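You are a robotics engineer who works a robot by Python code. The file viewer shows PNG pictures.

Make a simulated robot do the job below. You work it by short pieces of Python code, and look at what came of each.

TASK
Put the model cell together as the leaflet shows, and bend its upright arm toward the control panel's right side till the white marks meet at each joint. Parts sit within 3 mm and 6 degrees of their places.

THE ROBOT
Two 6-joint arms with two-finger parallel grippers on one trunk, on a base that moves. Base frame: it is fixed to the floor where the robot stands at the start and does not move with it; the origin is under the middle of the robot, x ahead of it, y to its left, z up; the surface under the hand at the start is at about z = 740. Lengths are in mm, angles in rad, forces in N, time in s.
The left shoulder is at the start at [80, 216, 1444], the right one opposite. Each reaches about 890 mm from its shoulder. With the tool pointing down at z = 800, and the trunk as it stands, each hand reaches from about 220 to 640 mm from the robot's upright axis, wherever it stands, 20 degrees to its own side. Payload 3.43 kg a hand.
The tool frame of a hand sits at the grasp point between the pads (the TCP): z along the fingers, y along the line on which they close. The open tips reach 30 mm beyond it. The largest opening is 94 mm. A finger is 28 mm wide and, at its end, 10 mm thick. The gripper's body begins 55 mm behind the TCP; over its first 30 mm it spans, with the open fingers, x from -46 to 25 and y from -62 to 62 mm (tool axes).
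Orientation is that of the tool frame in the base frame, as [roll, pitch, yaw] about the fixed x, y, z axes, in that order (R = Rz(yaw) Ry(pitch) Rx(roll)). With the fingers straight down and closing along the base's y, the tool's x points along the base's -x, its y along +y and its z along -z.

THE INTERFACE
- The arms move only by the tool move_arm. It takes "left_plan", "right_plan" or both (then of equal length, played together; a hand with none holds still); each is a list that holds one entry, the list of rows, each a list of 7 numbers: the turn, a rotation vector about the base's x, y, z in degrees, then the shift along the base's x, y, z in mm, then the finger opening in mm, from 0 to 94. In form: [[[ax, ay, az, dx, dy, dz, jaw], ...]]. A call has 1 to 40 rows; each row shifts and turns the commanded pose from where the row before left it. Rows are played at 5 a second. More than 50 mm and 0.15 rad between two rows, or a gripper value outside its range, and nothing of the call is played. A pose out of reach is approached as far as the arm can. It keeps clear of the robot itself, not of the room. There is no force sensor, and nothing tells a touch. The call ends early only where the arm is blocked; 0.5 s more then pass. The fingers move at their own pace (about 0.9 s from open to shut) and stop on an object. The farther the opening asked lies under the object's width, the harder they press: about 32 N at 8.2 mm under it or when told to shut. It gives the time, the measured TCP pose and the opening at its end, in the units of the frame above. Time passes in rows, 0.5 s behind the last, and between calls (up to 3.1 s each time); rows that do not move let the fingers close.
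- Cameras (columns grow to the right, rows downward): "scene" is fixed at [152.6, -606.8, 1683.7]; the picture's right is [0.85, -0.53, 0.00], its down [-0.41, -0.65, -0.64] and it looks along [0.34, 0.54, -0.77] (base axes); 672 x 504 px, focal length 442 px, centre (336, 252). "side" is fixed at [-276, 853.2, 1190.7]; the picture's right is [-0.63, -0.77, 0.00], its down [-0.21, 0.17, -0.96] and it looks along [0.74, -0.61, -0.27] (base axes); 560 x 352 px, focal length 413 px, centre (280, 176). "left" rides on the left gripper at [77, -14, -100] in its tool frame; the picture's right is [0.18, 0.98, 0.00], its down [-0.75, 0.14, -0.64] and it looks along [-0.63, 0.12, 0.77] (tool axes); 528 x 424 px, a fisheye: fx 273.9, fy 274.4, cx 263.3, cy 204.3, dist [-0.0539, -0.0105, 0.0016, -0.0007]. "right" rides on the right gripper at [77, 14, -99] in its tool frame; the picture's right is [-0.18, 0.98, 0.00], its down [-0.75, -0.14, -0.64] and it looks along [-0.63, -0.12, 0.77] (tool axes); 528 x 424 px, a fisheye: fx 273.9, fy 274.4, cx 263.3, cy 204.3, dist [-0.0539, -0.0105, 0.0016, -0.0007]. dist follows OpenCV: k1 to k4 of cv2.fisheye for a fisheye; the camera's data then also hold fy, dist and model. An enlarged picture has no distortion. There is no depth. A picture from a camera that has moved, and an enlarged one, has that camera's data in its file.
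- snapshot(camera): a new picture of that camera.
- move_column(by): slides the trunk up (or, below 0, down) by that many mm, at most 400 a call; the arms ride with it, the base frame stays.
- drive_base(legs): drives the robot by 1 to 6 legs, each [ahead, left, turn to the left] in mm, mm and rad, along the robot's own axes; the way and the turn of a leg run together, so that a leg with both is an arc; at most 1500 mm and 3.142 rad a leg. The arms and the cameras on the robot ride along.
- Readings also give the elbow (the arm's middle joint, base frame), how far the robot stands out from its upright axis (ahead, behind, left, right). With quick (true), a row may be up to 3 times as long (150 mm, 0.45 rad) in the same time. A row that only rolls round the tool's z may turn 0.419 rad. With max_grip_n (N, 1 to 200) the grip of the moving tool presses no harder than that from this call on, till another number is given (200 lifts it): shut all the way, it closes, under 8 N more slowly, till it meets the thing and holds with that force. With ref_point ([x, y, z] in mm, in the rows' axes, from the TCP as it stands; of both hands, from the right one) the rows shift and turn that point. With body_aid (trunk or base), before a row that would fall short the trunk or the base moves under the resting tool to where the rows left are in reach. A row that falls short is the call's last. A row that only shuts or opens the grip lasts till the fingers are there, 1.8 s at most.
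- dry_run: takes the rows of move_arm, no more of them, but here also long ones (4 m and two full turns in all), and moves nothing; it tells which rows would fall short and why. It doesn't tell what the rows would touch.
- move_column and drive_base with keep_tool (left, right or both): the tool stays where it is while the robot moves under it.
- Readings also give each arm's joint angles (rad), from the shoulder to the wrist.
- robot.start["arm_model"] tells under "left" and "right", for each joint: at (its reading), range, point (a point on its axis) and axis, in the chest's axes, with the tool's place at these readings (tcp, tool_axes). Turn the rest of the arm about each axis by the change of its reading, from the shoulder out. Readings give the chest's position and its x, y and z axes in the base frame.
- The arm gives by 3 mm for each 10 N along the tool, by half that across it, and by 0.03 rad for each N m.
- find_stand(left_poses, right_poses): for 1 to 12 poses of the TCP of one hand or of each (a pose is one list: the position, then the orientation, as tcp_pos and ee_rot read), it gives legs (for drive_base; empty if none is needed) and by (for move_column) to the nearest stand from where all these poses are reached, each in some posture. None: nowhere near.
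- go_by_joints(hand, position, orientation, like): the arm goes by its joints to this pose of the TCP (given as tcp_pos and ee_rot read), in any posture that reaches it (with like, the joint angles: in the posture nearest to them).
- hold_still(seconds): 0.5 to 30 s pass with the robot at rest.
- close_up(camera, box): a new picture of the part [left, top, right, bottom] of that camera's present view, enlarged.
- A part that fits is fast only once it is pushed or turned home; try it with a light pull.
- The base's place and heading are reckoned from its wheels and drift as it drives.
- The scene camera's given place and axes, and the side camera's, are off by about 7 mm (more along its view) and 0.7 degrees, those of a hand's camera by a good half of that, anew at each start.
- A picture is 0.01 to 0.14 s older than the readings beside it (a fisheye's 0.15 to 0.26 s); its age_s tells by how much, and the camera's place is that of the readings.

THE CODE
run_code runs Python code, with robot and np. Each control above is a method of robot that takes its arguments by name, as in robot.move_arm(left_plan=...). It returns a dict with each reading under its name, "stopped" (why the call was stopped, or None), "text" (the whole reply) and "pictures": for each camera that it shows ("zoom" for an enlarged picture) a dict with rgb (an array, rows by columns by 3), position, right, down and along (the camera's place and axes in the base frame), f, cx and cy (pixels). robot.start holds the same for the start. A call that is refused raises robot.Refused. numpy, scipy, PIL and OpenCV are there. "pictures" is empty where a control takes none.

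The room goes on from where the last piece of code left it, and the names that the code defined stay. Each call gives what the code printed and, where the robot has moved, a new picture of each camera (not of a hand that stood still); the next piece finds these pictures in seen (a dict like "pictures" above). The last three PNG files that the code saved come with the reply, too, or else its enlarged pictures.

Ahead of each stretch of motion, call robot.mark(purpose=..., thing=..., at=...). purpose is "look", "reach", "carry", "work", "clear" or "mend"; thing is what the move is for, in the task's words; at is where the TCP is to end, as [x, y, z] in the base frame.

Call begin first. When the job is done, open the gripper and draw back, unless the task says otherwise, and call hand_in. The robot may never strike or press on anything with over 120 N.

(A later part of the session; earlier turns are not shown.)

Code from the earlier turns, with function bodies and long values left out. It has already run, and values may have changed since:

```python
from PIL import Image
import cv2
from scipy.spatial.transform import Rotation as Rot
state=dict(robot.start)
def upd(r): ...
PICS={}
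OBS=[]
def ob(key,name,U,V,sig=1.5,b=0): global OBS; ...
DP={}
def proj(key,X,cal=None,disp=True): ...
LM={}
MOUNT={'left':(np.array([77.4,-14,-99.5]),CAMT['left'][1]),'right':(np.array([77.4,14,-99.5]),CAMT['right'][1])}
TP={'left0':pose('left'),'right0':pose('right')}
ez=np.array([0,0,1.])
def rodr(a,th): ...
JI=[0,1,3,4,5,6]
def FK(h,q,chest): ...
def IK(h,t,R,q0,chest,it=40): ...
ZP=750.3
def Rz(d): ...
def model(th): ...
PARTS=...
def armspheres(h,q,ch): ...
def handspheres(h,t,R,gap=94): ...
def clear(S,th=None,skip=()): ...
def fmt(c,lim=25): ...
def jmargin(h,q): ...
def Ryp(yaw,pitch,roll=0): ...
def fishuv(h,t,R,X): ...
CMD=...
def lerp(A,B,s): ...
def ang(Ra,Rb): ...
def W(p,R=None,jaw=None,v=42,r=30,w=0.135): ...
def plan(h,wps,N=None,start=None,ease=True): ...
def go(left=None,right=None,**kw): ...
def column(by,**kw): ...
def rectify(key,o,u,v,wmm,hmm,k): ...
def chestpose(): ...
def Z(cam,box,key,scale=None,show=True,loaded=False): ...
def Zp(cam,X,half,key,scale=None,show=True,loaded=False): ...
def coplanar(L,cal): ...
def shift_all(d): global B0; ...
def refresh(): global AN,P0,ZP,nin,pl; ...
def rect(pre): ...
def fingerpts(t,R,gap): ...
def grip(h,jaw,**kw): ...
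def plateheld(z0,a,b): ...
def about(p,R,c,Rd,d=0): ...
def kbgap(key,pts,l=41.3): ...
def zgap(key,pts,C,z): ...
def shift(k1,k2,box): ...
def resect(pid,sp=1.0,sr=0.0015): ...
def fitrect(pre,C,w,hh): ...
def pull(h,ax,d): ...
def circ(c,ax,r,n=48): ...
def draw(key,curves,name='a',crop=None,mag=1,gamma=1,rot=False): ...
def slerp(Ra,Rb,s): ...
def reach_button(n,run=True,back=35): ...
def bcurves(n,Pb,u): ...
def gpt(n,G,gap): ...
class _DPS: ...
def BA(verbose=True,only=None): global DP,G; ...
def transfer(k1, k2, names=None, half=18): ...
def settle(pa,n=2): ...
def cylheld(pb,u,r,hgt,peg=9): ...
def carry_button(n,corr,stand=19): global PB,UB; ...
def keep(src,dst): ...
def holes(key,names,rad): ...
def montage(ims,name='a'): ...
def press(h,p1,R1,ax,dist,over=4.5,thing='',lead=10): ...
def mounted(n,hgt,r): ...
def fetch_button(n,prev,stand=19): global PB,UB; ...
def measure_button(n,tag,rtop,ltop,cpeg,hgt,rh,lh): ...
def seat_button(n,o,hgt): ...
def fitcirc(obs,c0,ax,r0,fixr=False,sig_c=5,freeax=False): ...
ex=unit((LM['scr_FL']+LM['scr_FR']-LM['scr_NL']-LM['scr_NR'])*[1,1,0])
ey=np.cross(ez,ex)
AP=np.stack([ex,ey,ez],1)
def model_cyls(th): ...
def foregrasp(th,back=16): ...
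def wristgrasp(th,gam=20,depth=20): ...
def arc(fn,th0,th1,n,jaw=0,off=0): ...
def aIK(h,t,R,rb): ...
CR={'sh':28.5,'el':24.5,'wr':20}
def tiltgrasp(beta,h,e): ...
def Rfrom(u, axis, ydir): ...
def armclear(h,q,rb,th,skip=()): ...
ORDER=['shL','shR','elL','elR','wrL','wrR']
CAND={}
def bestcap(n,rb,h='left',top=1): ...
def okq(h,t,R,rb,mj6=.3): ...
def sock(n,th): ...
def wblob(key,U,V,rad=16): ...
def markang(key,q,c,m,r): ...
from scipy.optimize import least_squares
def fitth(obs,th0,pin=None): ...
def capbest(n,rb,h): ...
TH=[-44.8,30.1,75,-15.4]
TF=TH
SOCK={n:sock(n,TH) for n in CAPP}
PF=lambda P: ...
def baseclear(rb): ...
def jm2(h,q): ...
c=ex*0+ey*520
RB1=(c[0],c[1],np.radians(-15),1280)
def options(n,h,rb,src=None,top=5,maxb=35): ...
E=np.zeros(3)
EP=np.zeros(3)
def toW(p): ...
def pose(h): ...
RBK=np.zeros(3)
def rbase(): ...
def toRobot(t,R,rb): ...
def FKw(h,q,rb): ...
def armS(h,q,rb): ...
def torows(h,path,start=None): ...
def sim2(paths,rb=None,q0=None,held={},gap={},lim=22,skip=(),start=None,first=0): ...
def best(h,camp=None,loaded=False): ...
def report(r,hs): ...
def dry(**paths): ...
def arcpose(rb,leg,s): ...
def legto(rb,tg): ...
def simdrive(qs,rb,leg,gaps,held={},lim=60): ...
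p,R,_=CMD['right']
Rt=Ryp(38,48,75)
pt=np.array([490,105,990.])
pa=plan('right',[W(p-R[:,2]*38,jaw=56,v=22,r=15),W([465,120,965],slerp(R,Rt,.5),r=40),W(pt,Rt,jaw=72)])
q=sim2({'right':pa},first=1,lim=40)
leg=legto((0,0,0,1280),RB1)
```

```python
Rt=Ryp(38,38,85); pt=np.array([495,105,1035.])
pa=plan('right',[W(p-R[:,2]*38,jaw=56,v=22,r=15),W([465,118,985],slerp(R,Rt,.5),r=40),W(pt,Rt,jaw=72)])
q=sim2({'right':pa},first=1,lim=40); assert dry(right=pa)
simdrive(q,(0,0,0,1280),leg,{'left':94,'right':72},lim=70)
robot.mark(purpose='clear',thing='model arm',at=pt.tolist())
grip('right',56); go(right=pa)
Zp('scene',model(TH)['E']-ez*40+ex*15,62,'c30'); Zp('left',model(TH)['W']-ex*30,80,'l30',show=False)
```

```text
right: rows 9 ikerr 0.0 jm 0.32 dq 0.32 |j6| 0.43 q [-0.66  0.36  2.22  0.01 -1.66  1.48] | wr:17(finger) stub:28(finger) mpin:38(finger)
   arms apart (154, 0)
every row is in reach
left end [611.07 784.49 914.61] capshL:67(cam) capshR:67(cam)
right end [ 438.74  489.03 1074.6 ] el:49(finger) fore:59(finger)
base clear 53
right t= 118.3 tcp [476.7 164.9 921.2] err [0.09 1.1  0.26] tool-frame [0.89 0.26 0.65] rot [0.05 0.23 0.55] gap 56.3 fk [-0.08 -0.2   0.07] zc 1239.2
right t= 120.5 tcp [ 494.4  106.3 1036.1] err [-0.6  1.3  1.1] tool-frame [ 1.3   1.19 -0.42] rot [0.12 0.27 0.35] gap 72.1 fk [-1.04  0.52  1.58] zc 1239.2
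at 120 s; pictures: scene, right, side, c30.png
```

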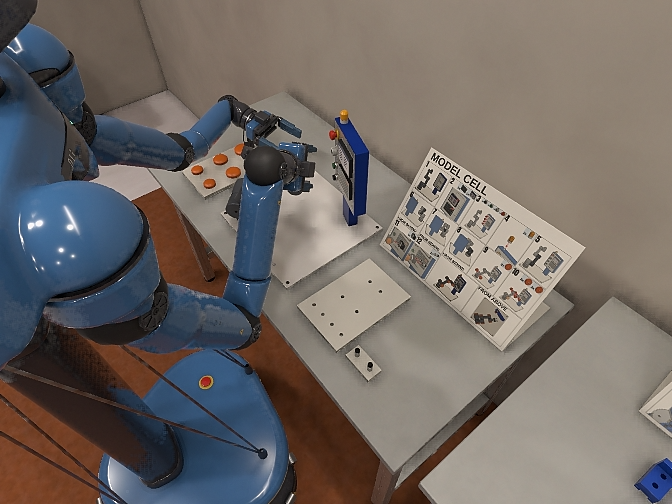

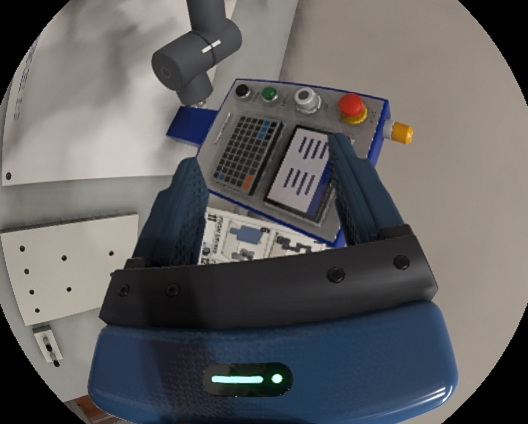

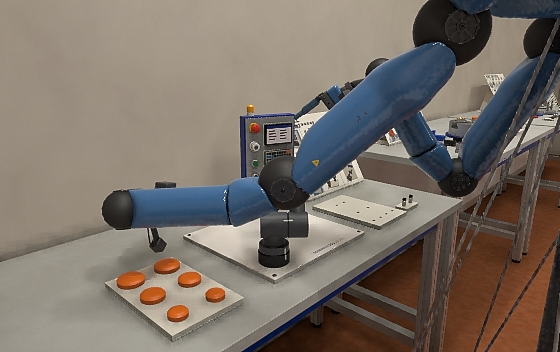

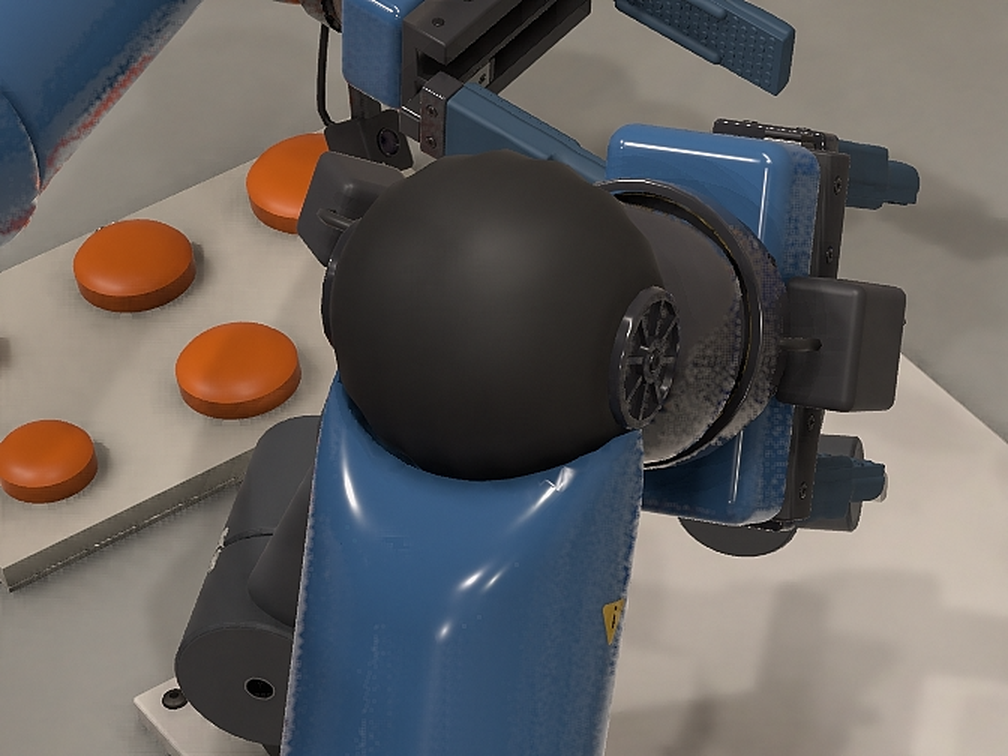

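```python
robot.mark(purpose='reach',thing='large cap',at=[515,523,790])
column(40); upd(robot.hold_still(seconds=0.5))
Z('right',[110,10,280,150],'r31'); Zp('left',model(TH)['W']-ex*30,80,'l31'); Z('right',[0,10,330,330],'r31b');
```

```text
left t= 121.6 tcp [587.7 435.8 914.6] err [ 2.7  0.8 -0.4] tool-frame [0.27 2.76 0.63] rot [0.2  0.04 0.29] gap 93.9 fk [ 1.   -0.09  0.98] zc 1279.2
right t= 121.6 tcp [ 495.8  105.3 1076.3] err [0.8 0.3 1.3] tool-frame [-0.39  1.5  -0.16] rot [0.17 0.31 0.35] gap 72.1 fk [-0.57  0.62  3.2 ] zc 1279.2
at 122 s; pictures: scene, right, left, side, r31.png, l31.png, r31b.png
```

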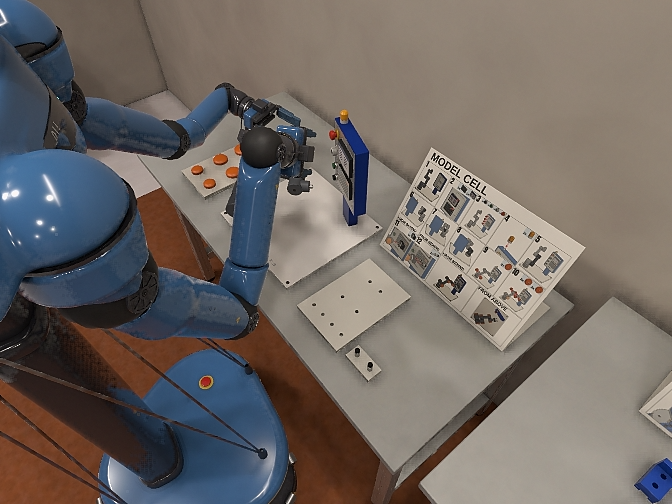

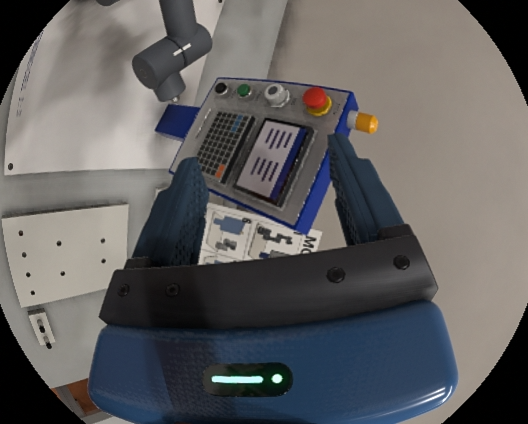

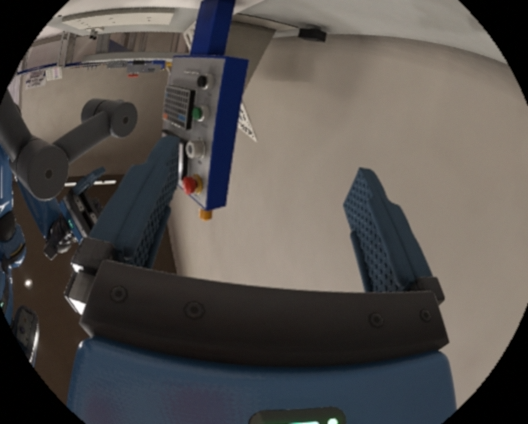

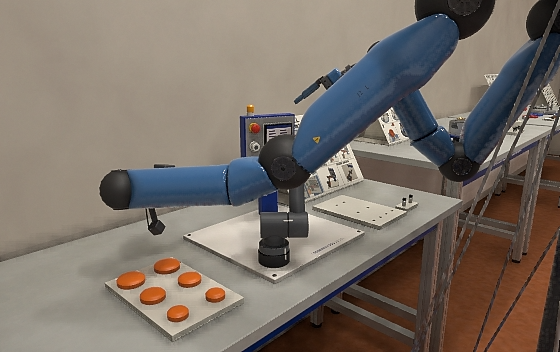

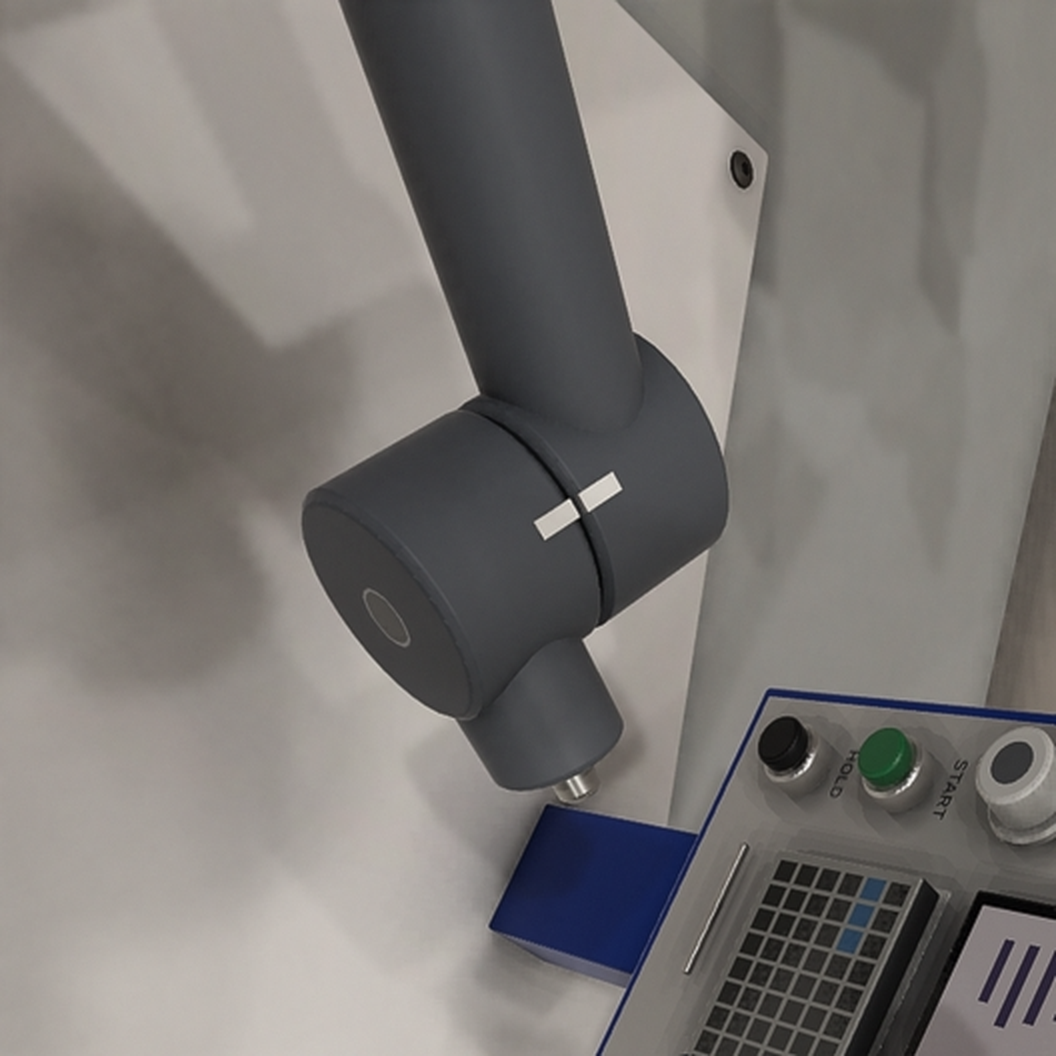

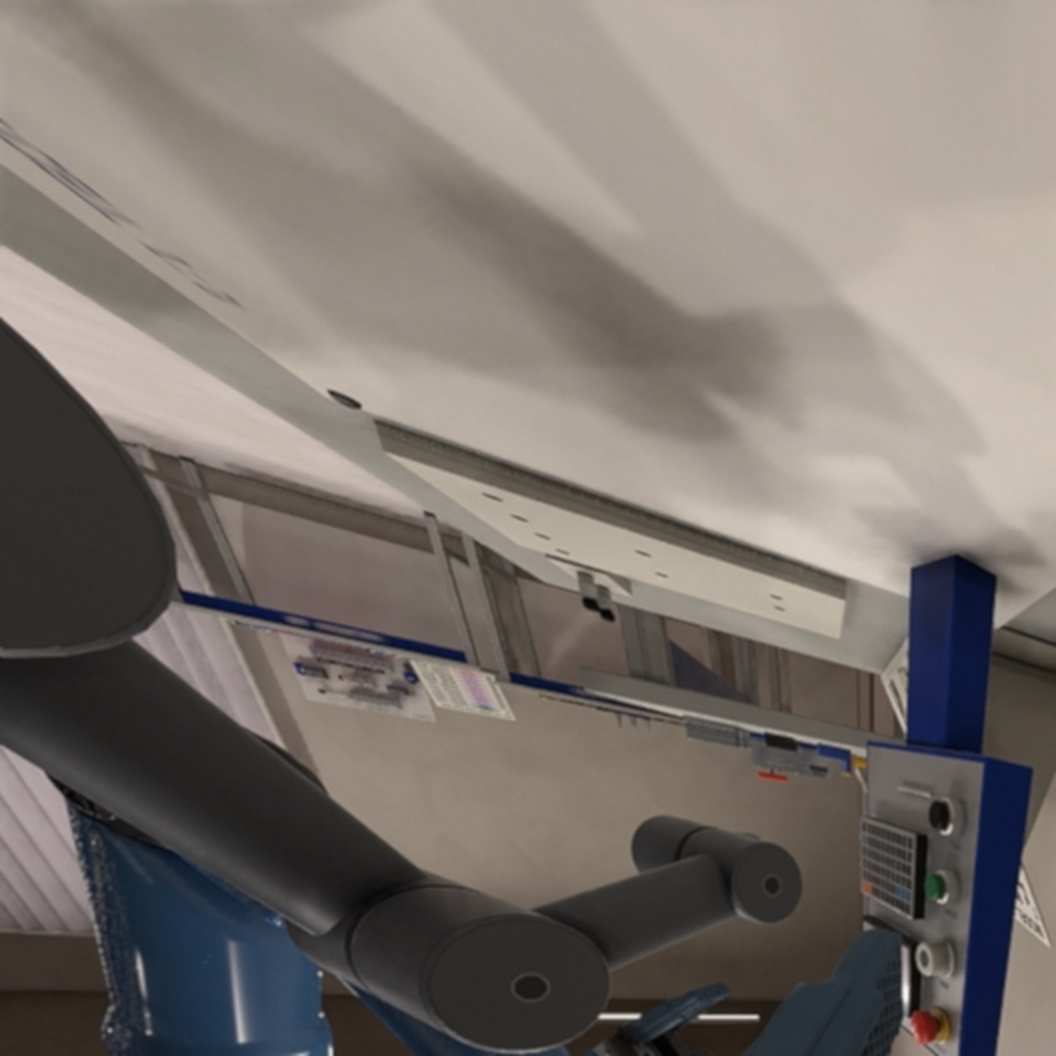

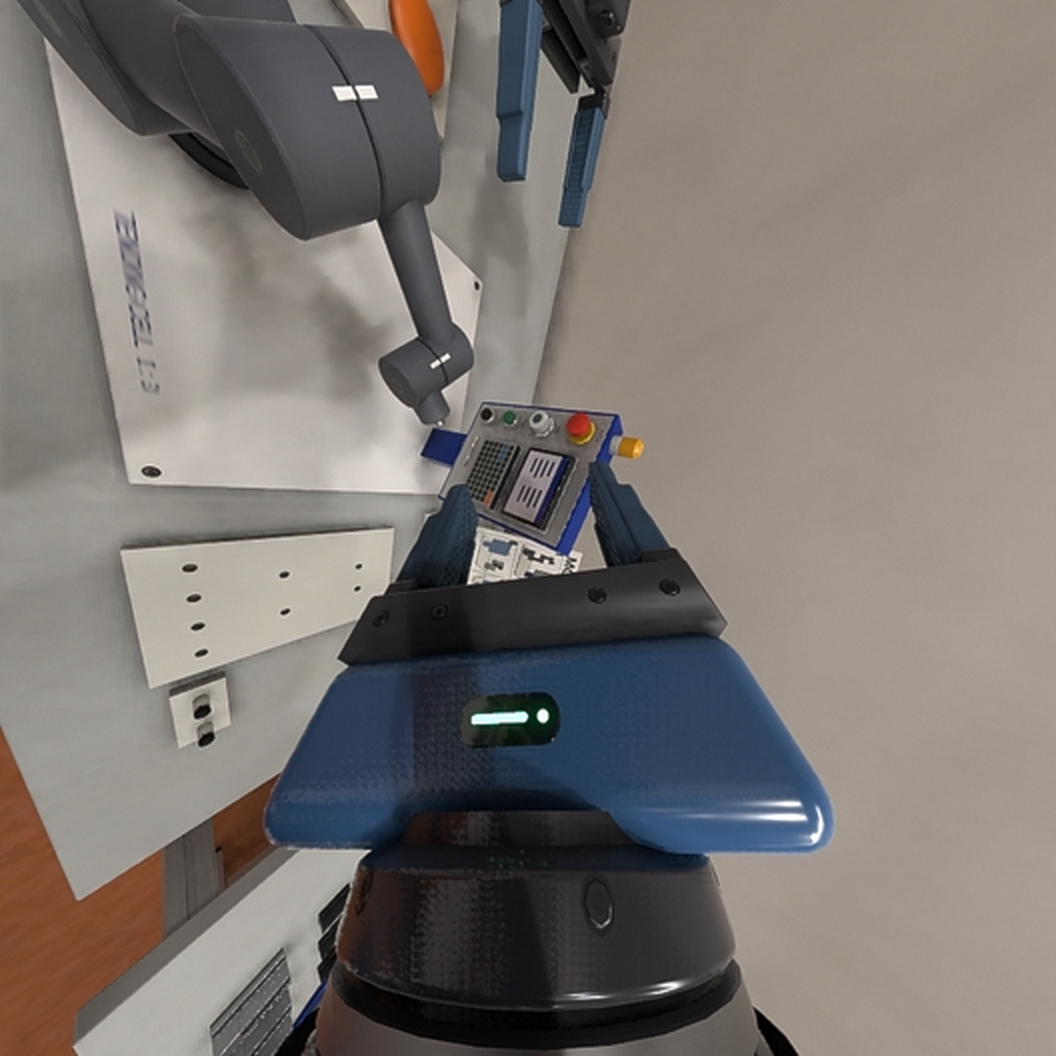

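```python
import time
names=[k for k,v in globals().items() if callable(v) and getattr(v,'__module__',None)==__name__ or (callable(v) and hasattr(v,'__code__') and not getattr(v,'__module__','').startswith(('numpy','scipy','cv2','PIL')))]
print(state['text'])
r=robot.snapshot(camera='scene'); Image.fromarray(r['pictures']['scene']['rgb']).resize((1344,1008),Image.LANCZOS).save('a.png')
r=robot.snapshot(camera='side'); Image.fromarray(r['pictures']['side']['rgb']).resize((1120,704),Image.LANCZOS).save('b.png')
leg=legto((0,0,0,1280),RB1); print(leg)
simdrive({h:np.array(state[h+'_joint angles']) for h in CMD},rbase(),leg,{'left':94,'right':72})
```

```text
time_s: 122.1
left_tcp_pos: [586.3, 435.7, 915.4]
left_ee_rot: [3.136, 1.359, 2.058]
left_finger_gap: 93.9
left_joint angles: [0.768, 0.681, 0.0, 0.81, 1.332, -1.822, -1.712]
left_elbow: [264.3, 395.5, 1021.3]
right_tcp_pos: [495.4, 105.1, 1076.8]
right_ee_rot: [2.237, 0.064, 2.293]
right_finger_gap: 72.1
right_joint angles: [-0.653, 0.365, 0.0, 2.22, 0.016, -1.677, 1.478]
right_elbow: [210.3, -114.9, 952.5]
trunk travel left (down, up): [-611.0, 229.0]
robot x, y, heading: [-0.5, -0.2, -0.003]
stands out: [651.0, 332.0, 668.0, 313.0]
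chest position: [1.0, -0.5, 1279.2]
chest axes: [[1.0, 0.0, -0.0003], [0.0, 1.0, -0.0002], [0.0003, 0.0002, 1.0]]
[-133.69951747819755, 504.05769152407396, -0.2617993877991494]
left end [611.05 784.79 916.17] 
right end [ 438.35  489.78 1078.2 ] el:52(finger)
base clear 53
at 122 s; pictures: a.png, b.png
```

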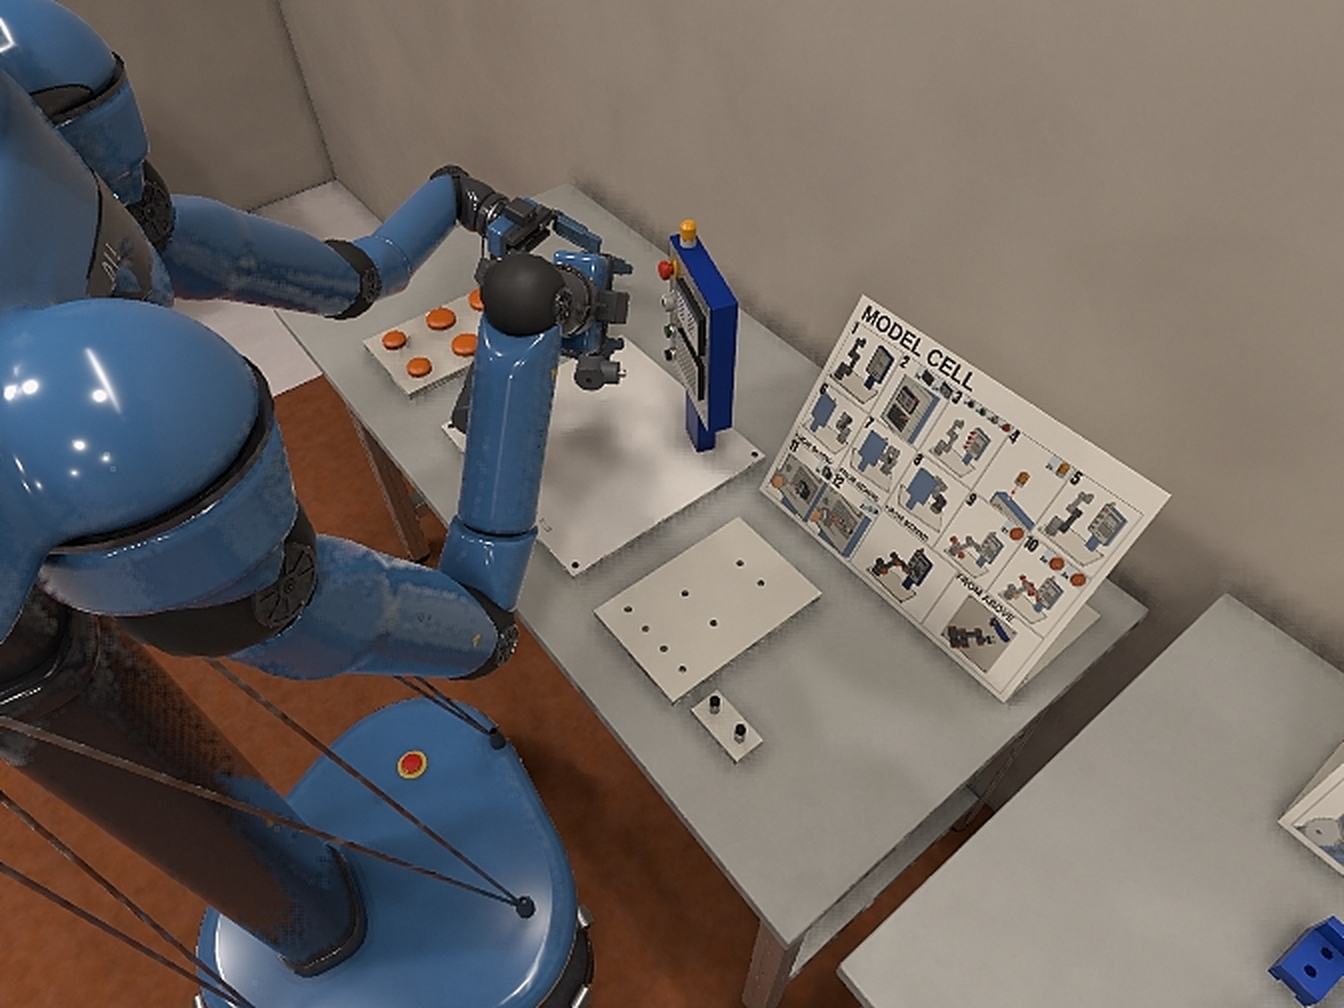

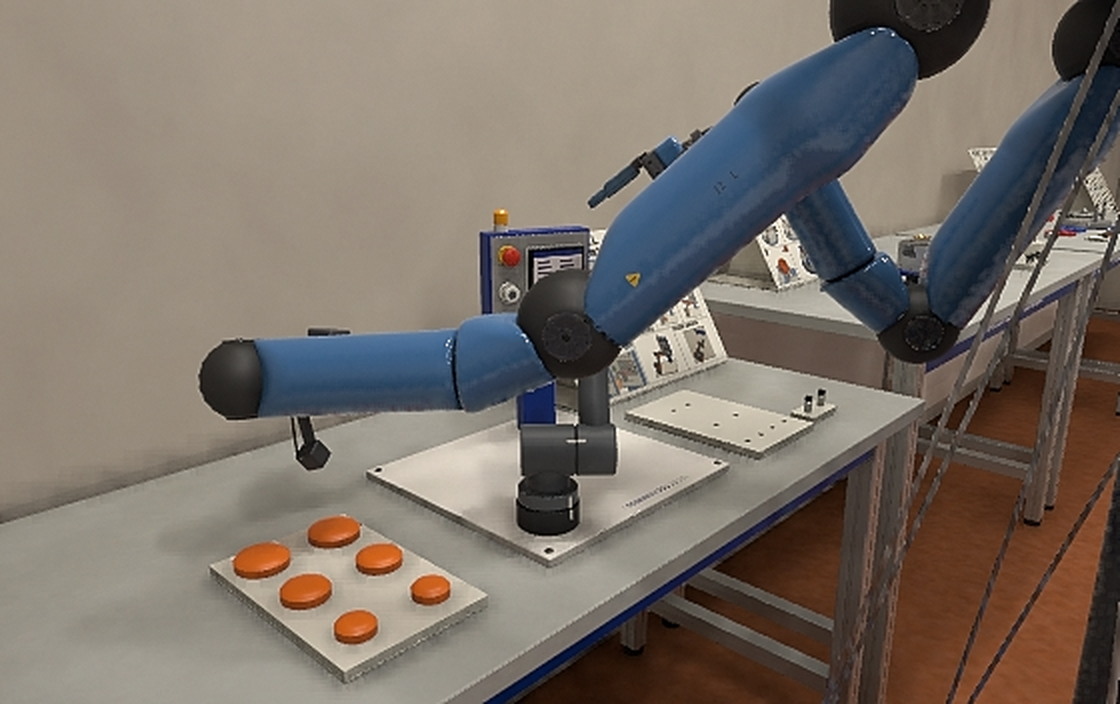

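```python
RAWTP={}
def drive(legs,**kw):
    global RBK
    rb=rbase(); rel={h:toRobot(CMD[h][0],CMD[h][1],rb) for h in CMD}; k0=RBK.copy()
    r=robot.drive_base(legs=legs,**kw); upd(r)
    A=np.array(state['chest axes']); hd=np.arctan2(A[0][1],A[0][0]); c=state['chest position']
    print('reckoned',state['robot x, y, heading'],'chest',c,'heading by chest',hd,np.degrees(hd))
    RBK=np.array([state['robot x, y, heading'][0],state['robot x, y, heading'][1],hd]); rb=rbase(); Rb=rodr(ez,rb[2])
    if not kw.get('keep_tool'):
        for h in CMD: CMD[h][0]=Rb@rel[h][0]+[rb[0],rb[1],rb[3]]; CMD[h][1]=Rb@rel[h][1]
    report(r,CMD); return r
robot.mark(purpose='reach',thing='large cap',at=[438,490,1078])
r=drive([leg]); print(r['text'])
```

```text
reckoned [-66.5, 515.6, -0.259] chest [-67.4, 514.2, 1280.1] heading by chest -0.2637523832612753 -15.111898397388016
left t= 126.2 tcp [612.1 781.8 915.9] err [ 0.42 -1.24  0.  ] tool-frame [-0.27  0.14  1.28] rot [ 0.15 -0.06  0.15] gap 93.9 fk [0.29 0.48 1.68] zc 1280.1
right t= 126.2 tcp [ 437.5  486.2 1077. ] err [-1.26 -1.72  1.1 ] tool-frame [-1.07 -0.35 -2.12] rot [0.32 0.1  0.4 ] gap 72.1 fk [-0.44 -0.18  2.15] zc 1280.1
time_s: 126.2
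left_tcp_pos: [612.1, 781.8, 915.9]
left_ee_rot: [3.134, 1.359, 1.791]
left_finger_gap: 93.9
left_joint angles: [0.768, 0.682, 0.0, 0.81, 1.332, -1.822, -1.712]
left_elbow: [292.6, 827.8, 1019.9]
right_tcp_pos: [437.5, 486.2, 1077.0]
right_ee_rot: [2.235, 0.063, 2.031]
right_finger_gap: 72.1
right_joint angles: [-0.651, 0.363, 0.0, 2.22, 0.017, -1.677, 1.478]
right_elbow: [104.1, 346.4, 953.3]
trunk travel left (down, up): [-610.0, 230.0]
robot x, y, heading: [-66.5, 515.6, -0.259]
stands out: [651.0, 366.0, 667.0, 337.0]
chest position: [-67.4, 514.2, 1280.1]
chest axes: [[0.9654, -0.2607, -0.0002], [0.2607, 0.9654, 0.0008], [0.0, -0.0009, 1.0]]
at 126 s; pictures: scene, right, left, side
```

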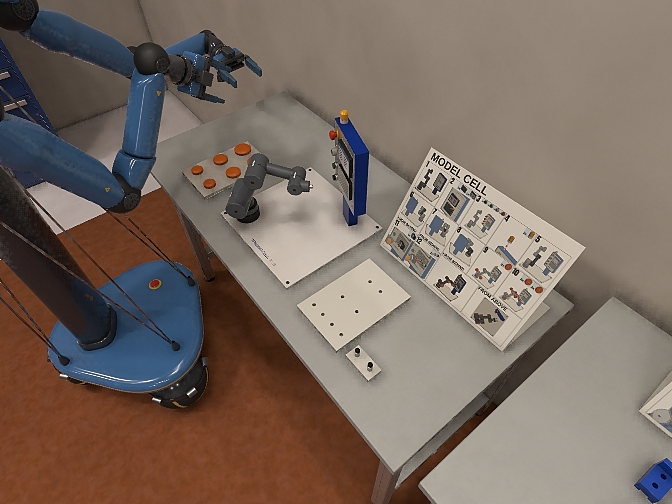

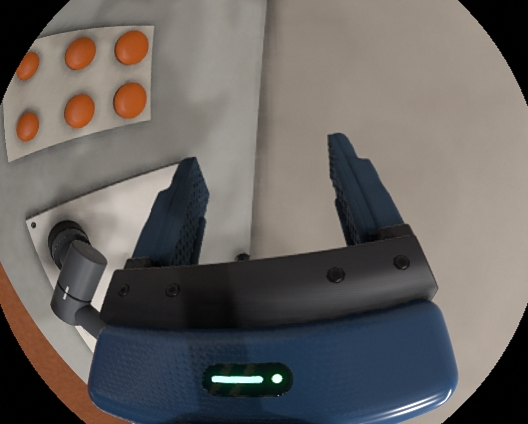

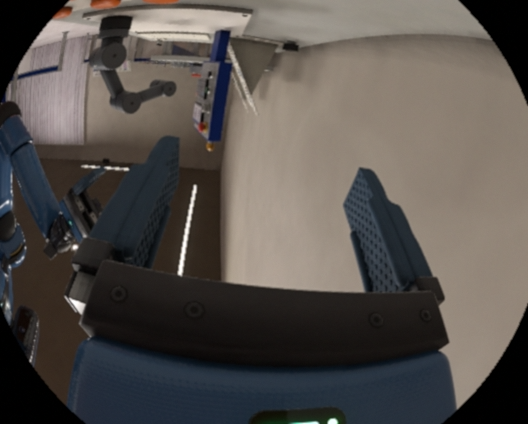

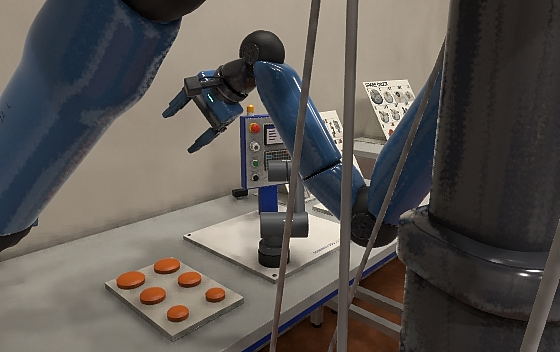

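```python
Z('right',[0,10,170,180],'r40',show=False); Z('right',[0,140,210,350],'r40b',show=False); Z('left',[80,0,260,170],'l40',show=False)
L1=[LM[n][None] for n in LM if n.startswith(('CT_','scr_','FP_'))]
draw('r40',L1+[(PARTS[n]+ez*762)[None] for n in ORDER],'a'); draw('r40b',L1+[SOCK[n][None] for n in ORDER],'b'); draw('l40',L1+[SOCK[n][None] for n in ORDER],'c')
```

```text
at 126 s; pictures: a.png, b.png, c.png
```

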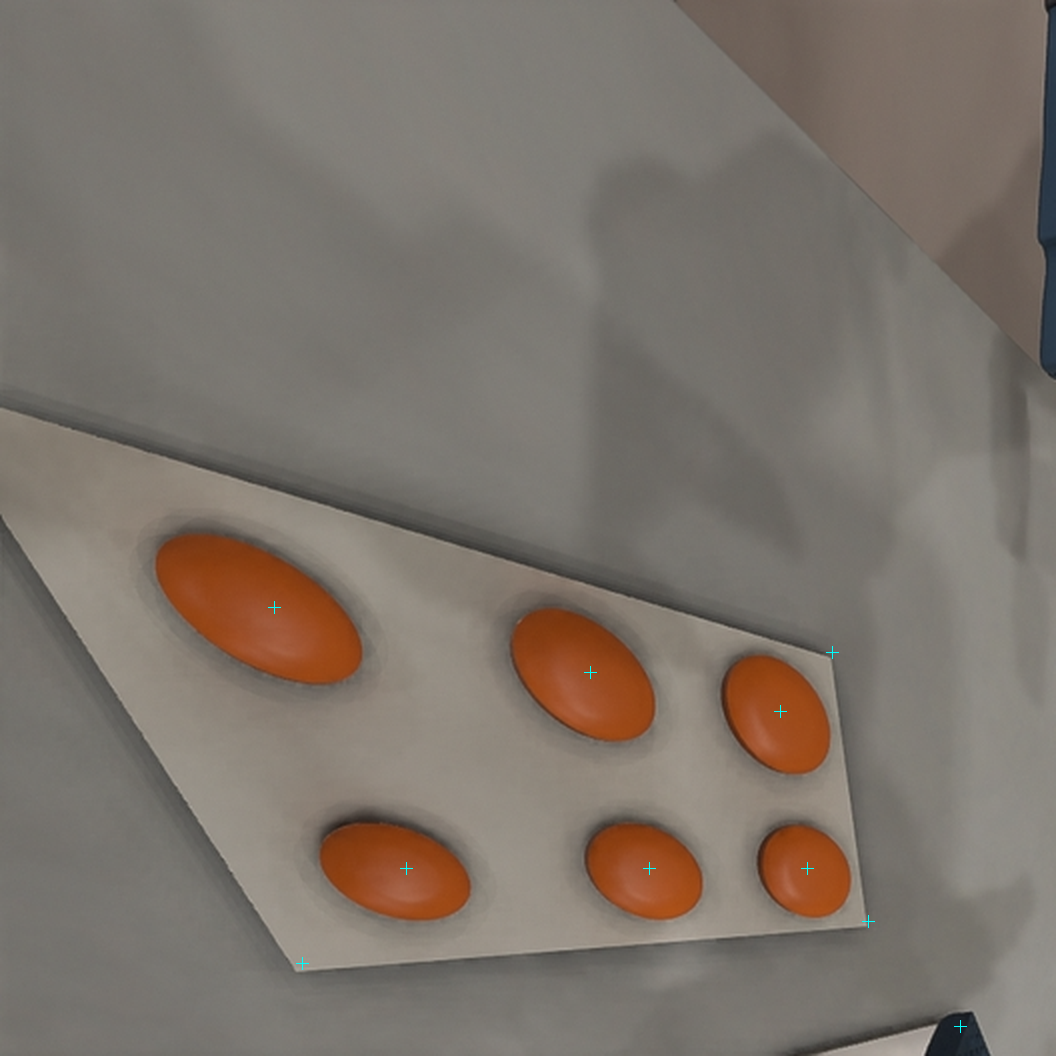

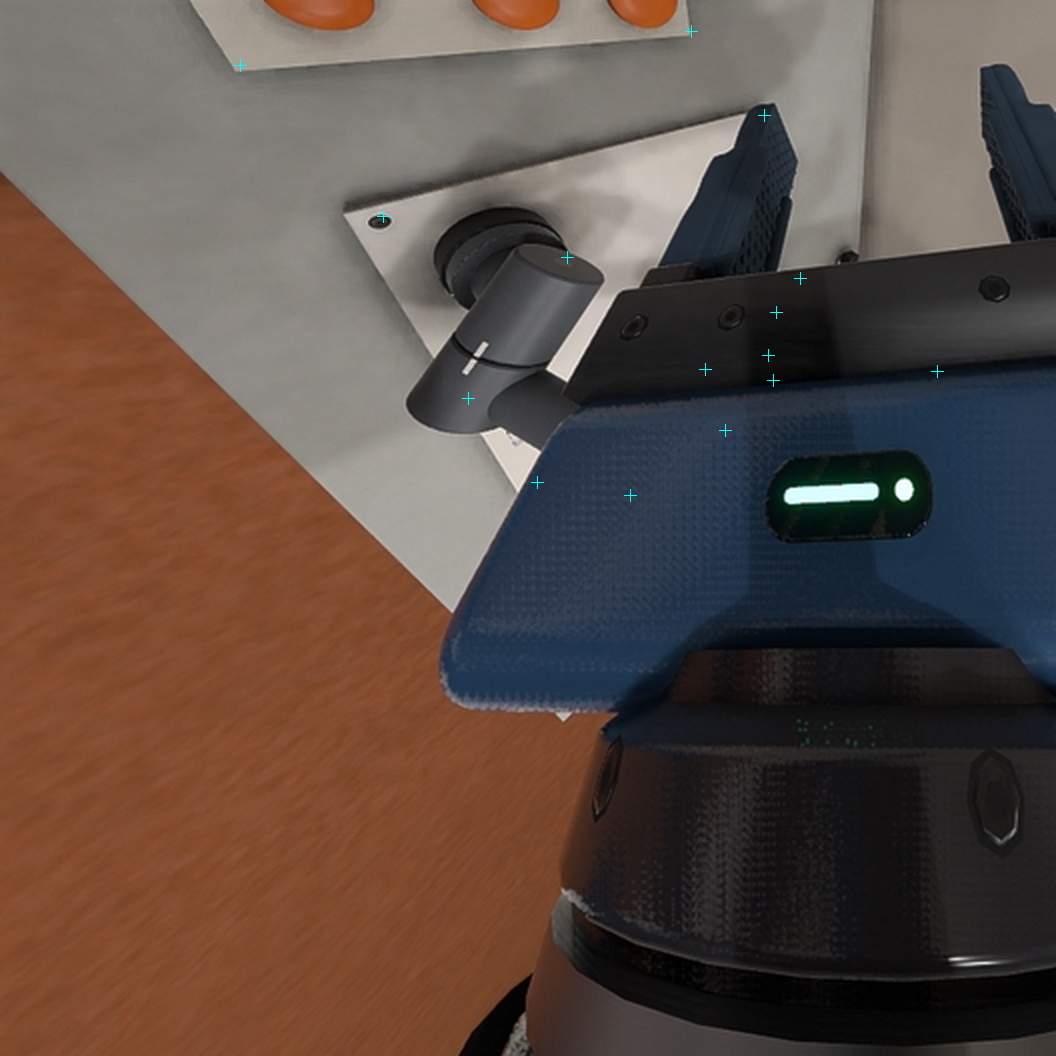

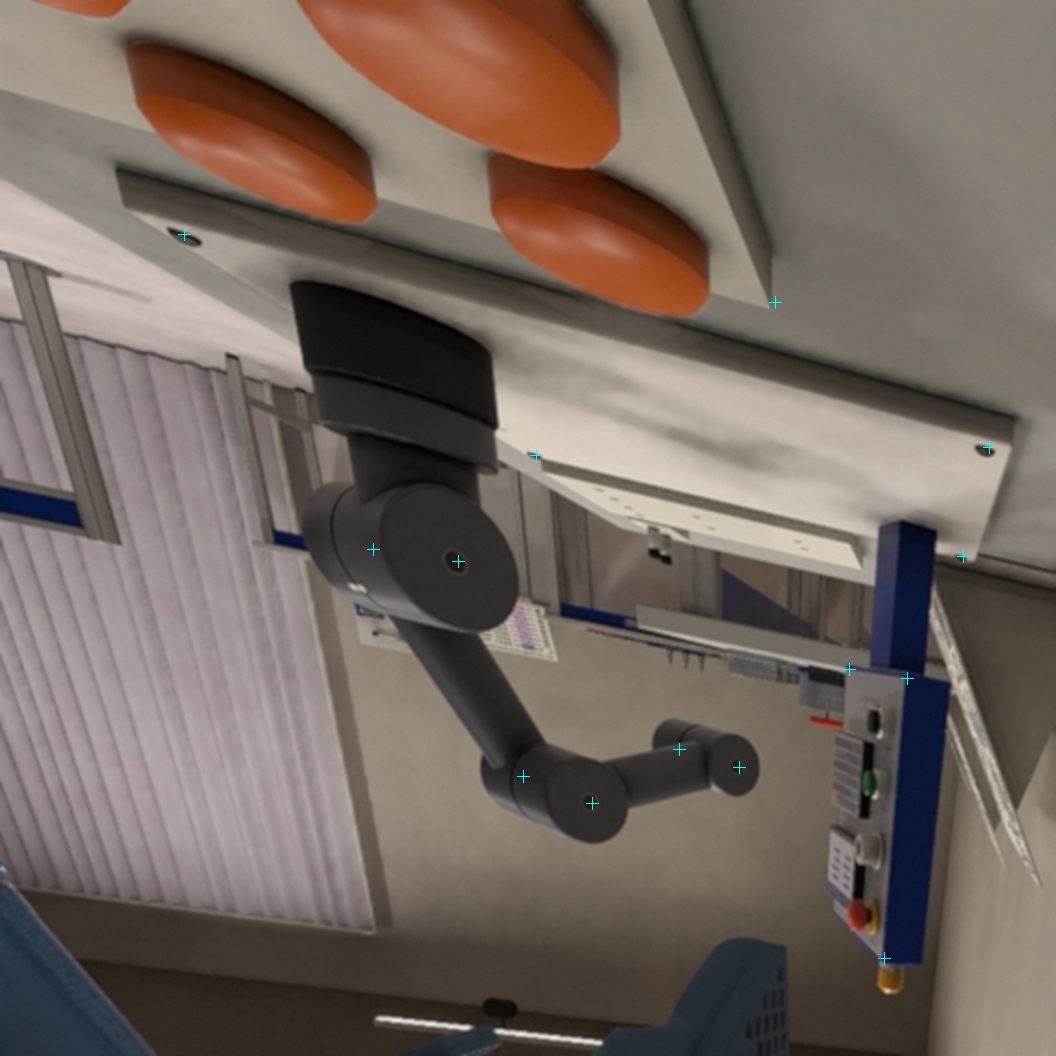

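```python
STP=[]  # picture poses of the present stand
def setE(En,EPn=None):
    global E,EP
    rb=rbase(); rel={h:toRobot(CMD[h][0],CMD[h][1],rb) for h in CMD}; relp={p:toRobot(*TP[p],rb) for p in STP}
    E=np.array(En,float)
    if EPn is not None: EP=np.array(EPn,float)
    rb=rbase(); Rb=rodr(ez,rb[2]); o=np.array([rb[0],rb[1],rb[3]])
    for h in CMD: CMD[h][0]=Rb@rel[h][0]+o; CMD[h][1]=Rb@rel[h][1]
    for p in STP: TP[p]=(Rb@relp[p][0]+o,Rb@relp[p][1])
def fitE(pids,sp=.8,sr=.0015):
    for p in pids:
        if p not in STP: STP.append(p)
    obs=[o for o in OBS if PICS[o[0]].get('pid') in pids and o[1] in LM]; E0=E.copy()
    def f(x):
        setE(x[:3])
        for i,p in enumerate(pids): DP[p]=x[3+6*i:9+6*i]
        return np.concatenate([(proj(o[0],LM[o[1]],disp=False)[0]-o[2:4])/o[4] for o in obs]+[x[3:]/np.tile([sp]*3+[sr]*3,len(pids)),(x[:3]-E0)/[15,15,.03]])
    s=least_squares(f,np.r_[E,np.zeros(6*len(pids))],x_scale=[1,1,.003]+[1,1,1,.003,.003,.003]*len(pids),loss='soft_l1'); r=f(s.x)
    sd=np.sqrt(np.diag(np.linalg.pinv(s.jac.T@s.jac)))
    print('E',E[:2],np.degrees(E[2]),'sd',sd[:2],np.degrees(sd[2]))
    for p in pids: print(p,DP[p][:3],np.degrees(DP[p][3:]))
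    print([(o[0],o[1],(r[2*i:2*i+2]*o[4]*2).round(1).tolist()) for i,o in enumerate(obs)])
RBK=np.array([-66.6,515.2,-0.2630]); EP=np.array([430.,400,0])
for h in CMD: print(h,pose(h)[0]-FKw(h,state[h+'_joint angles'],rbase())[0])
for n in ORDER: LM['k'+n]=sock(n,TH)
ob('r40','CT_FL',831,657,2); ob('r40','CT_FR',866,926,2); ob('r40','CT_NR',296,971,2); ob('r40b','scr_NL',380,221)
ob('l40','scr_NL',184,236); ob('l40','scr_FL',984,450); ob('l40','CT_FR',771,308,2); ob('l40','scr_NR',534,455,2); ob('l40','kshL',456,561); ob('l40','kelL',589,802); ob('l40','kwrL',735,767,2.5)
fitE([PICS['r40']['pid'],PICS['l40']['pid']])
# caps: outline fit
def orange(key):
    a=PICS[key]['rgb'].astype(float); return (a[...,0]-a[...,2])/(a.sum(2)+30)
def outline(key,U,V,thr=None):
    from scipy import ndimage as ni
    s=PICS[key]['scale']; o=orange(key); o=cv2.resize(o,None,fx=s,fy=s,interpolation=cv2.INTER_CUBIC); m=ni.binary_fill_holes(o>(thr or .25)); lab,_=ni.label(m); mm=(lab==lab[int(V),int(U)]).astype(np.uint8)
    c=cv2.findContours(mm,cv2.RETR_EXTERNAL,cv2.CHAIN_APPROX_NONE)[0][0][:,0]+.5; return c[(c.min(1)>2)&(c[:,0]<o.shape[1]-2)&(c[:,1]<o.shape[0]-2)][::6]
def cappts(c,ax,r,hr,hd):
    P=[circ(c,ax,r,90),circ(c+ax*hr,ax,r,90)]
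    for t in np.radians([15,30,45,60,75]): P.append(circ(c+ax*(hr+hd*np.sin(t)),ax,r*np.cos(t),60))
    return np.concatenate(P)
def hulld(key,P,pts):
    from scipy.spatial import ConvexHull
    eq=ConvexHull(proj(key,P)).equations; return (pts@eq[:,:2].T+eq[:,2]).max(1)
print(orange('r40')[300,130],orange('r40')[350,200],orange('l40')[120,300],orange('l40')[100,280])
for n in ORDER:
    pts=outline('r40',*proj('r40',PARTS[n]+ez*762)[0])
    s=least_squares(lambda x: hulld('r40',cappts(np.array([x[0],x[1],ZP]),ez,x[2],7,4),pts),[*PARTS[n][:2],CR[n[:2]]],loss='soft_l1')
    print(n,s.x,s.x[:2]-PARTS[n][:2],np.sqrt(np.mean(s.fun**2)).round(2),np.r_[s.x[:2],0]@AP)
```

```text
left [ 0.44 -1.83 -1.68]
right [-0.74 -1.52 -1.05]
E [2.06 3.51] 0.18517860378523124 sd [0.75 0.9 ] 0.13693862271961682
right22 [ 0.11 -0.26 -0.12] [-0.02 -0.01 -0.01]
left21 [-0.1   0.28 -0.26] [ 0.    0.06 -0.  ]
[('r40', 'CT_FL', [-0.8, 1.1]), ('r40', 'CT_FR', [0.3, -0.3]), ('r40', 'CT_NR', [0.9, -0.6]), ('r40b', 'scr_NL', [-0.6, 0.4]), ('l40', 'scr_NL', [-0.5, 0.4]), ('l40', 'scr_FL', [0.2, -0.3]), ('l40', 'CT_FR', [-0.3, -1.6]), ('l40', 'scr_NR', [-0.7, 0.3]), ('l40', 'kshL', [0.4, 0.4]), ('l40', 'kelL', [0.4, 0.4]), ('l40', 'kwrL', [0.7, -0.3])]
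0.38047138047138046 0.040632054176072234 0.19856459330143542 0.4387755102040816
shL [506.5  606.58  27.59] [3.5  1.08] 0.58 [579.99 536.75   0.  ]
shR [517.63 522.73  27.49] [3.83 0.53] 0.36 [580.29 452.16   0.  ]
elL [421.64 595.5   23.71] [1.74 1.  ] 0.46 [494.41 536.62   0.  ]
elR [432.79 511.48  23.58] [2.09 0.28] 0.48 [494.71 451.86   0.  ]
wrL [336.64 584.34  18.85] [-0.26  0.84] 0.37 [408.68 536.43   0.  ]
wrR [347.74 500.42  18.78] [0.04 0.32] 0.36 [408.94 451.78   0.  ]
at 126 s; pictures: none, as the robot has not moved
```

```python
Zp('side',PARTS['elR']*.5+PARTS['elL']*.5+ez*758,65,'s40',show=False)
Zp('scene',PARTS['elR']*.5+PARTS['elL']*.5+ez*758,56,'c40',show=False)
OUT={}
for n in ORDER:
    for k in('r40','s40'): OUT[k,n]=outline(k,*proj(k,PARTS[n]+ez*762)[0])
OUT['l40','elR']=outline('l40',250,140,.22)
c=outline('l40',600,250,.22); OUT['l40','shR']=c[(c[:,1]>172)&((c[:,0]>625)|(c[:,1]>185))]
def f(x,full=False):
    res={}
    for (k,n),pts in OUT.items():
        i=ORDER.index(n); res[k,n]=hulld(k,cappts(np.array([x[2*i],x[2*i+1],ZP]),ez,x[12+i//2],x[15],x[16+i//2]),pts+({'s40':x[19:21],'l40':x[21:23]}.get(k,0)))
    return res if full else np.r_[np.concatenate(list(res.values()))*.3,x[19:]/1.5]
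x0=np.r_[np.concatenate([PARTS[n][:2] for n in ORDER]),27.5,23.6,18.8,7,4,4,4,0,0,0,0]
s=least_squares(f,x0,loss='soft_l1'); x=s.x; print(x[12:])
print({k:round(float(np.sqrt(np.mean(v**2))),2) for k,v in f(x,True).items()})
for i,n in enumerate(ORDER): print(n,x[2*i:2*i+2],np.r_[x[2*i:2*i+2],0]@AP)
cv=[circ(np.array([x[2*i],x[2*i+1],ZP+z]),ez,x[12+i//2],60) for i in range(6) for z in(0,x[15])]+[np.array([[x[2*i],x[2*i+1],ZP+x[15]+x[16+i//2]]]) for i in range(6)]
draw('l40',cv,'a',crop=(0,0,800,400),mag=1.5); draw('s40',cv,'b'); draw('c40',cv,'c')
```

```text
[27.17 23.29 18.52  9.22  5.42  4.85  4.14 -0.21  3.21 -0.28 -6.07]
{('r40', 'shL'): 0.96, ('s40', 'shL'): 1.03, ('r40', 'shR'): 1.11, ('s40', 'shR'): 1.06, ('r40', 'elL'): 0.9, ('s40', 'elL'): 0.83, ('r40', 'elR'): 0.76, ('s40', 'elR'): 1.04, ('r40', 'wrL'): 1.04, ('s40', 'wrL'): 1.45, ('r40', 'wrR'): 0.7, ('s40', 'wrR'): 1.09, ('l40', 'elR'): 1.14, ('l40', 'shR'): 0.8}
shL [505.67 606.  ] [579.09 536.27   0.  ]
shR [516.21 522.7 ] [578.88 452.31   0.  ]
elL [421.31 595.08] [494.03 536.25   0.  ]
elR [432.2  511.67] [494.15 452.13   0.  ]
wrL [336.78 584.12] [408.79 536.2    0.  ]
wrR [347.79 500.77] [409.04 452.13   0.  ]
at 126 s; pictures: a.png, b.png, c.png
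```

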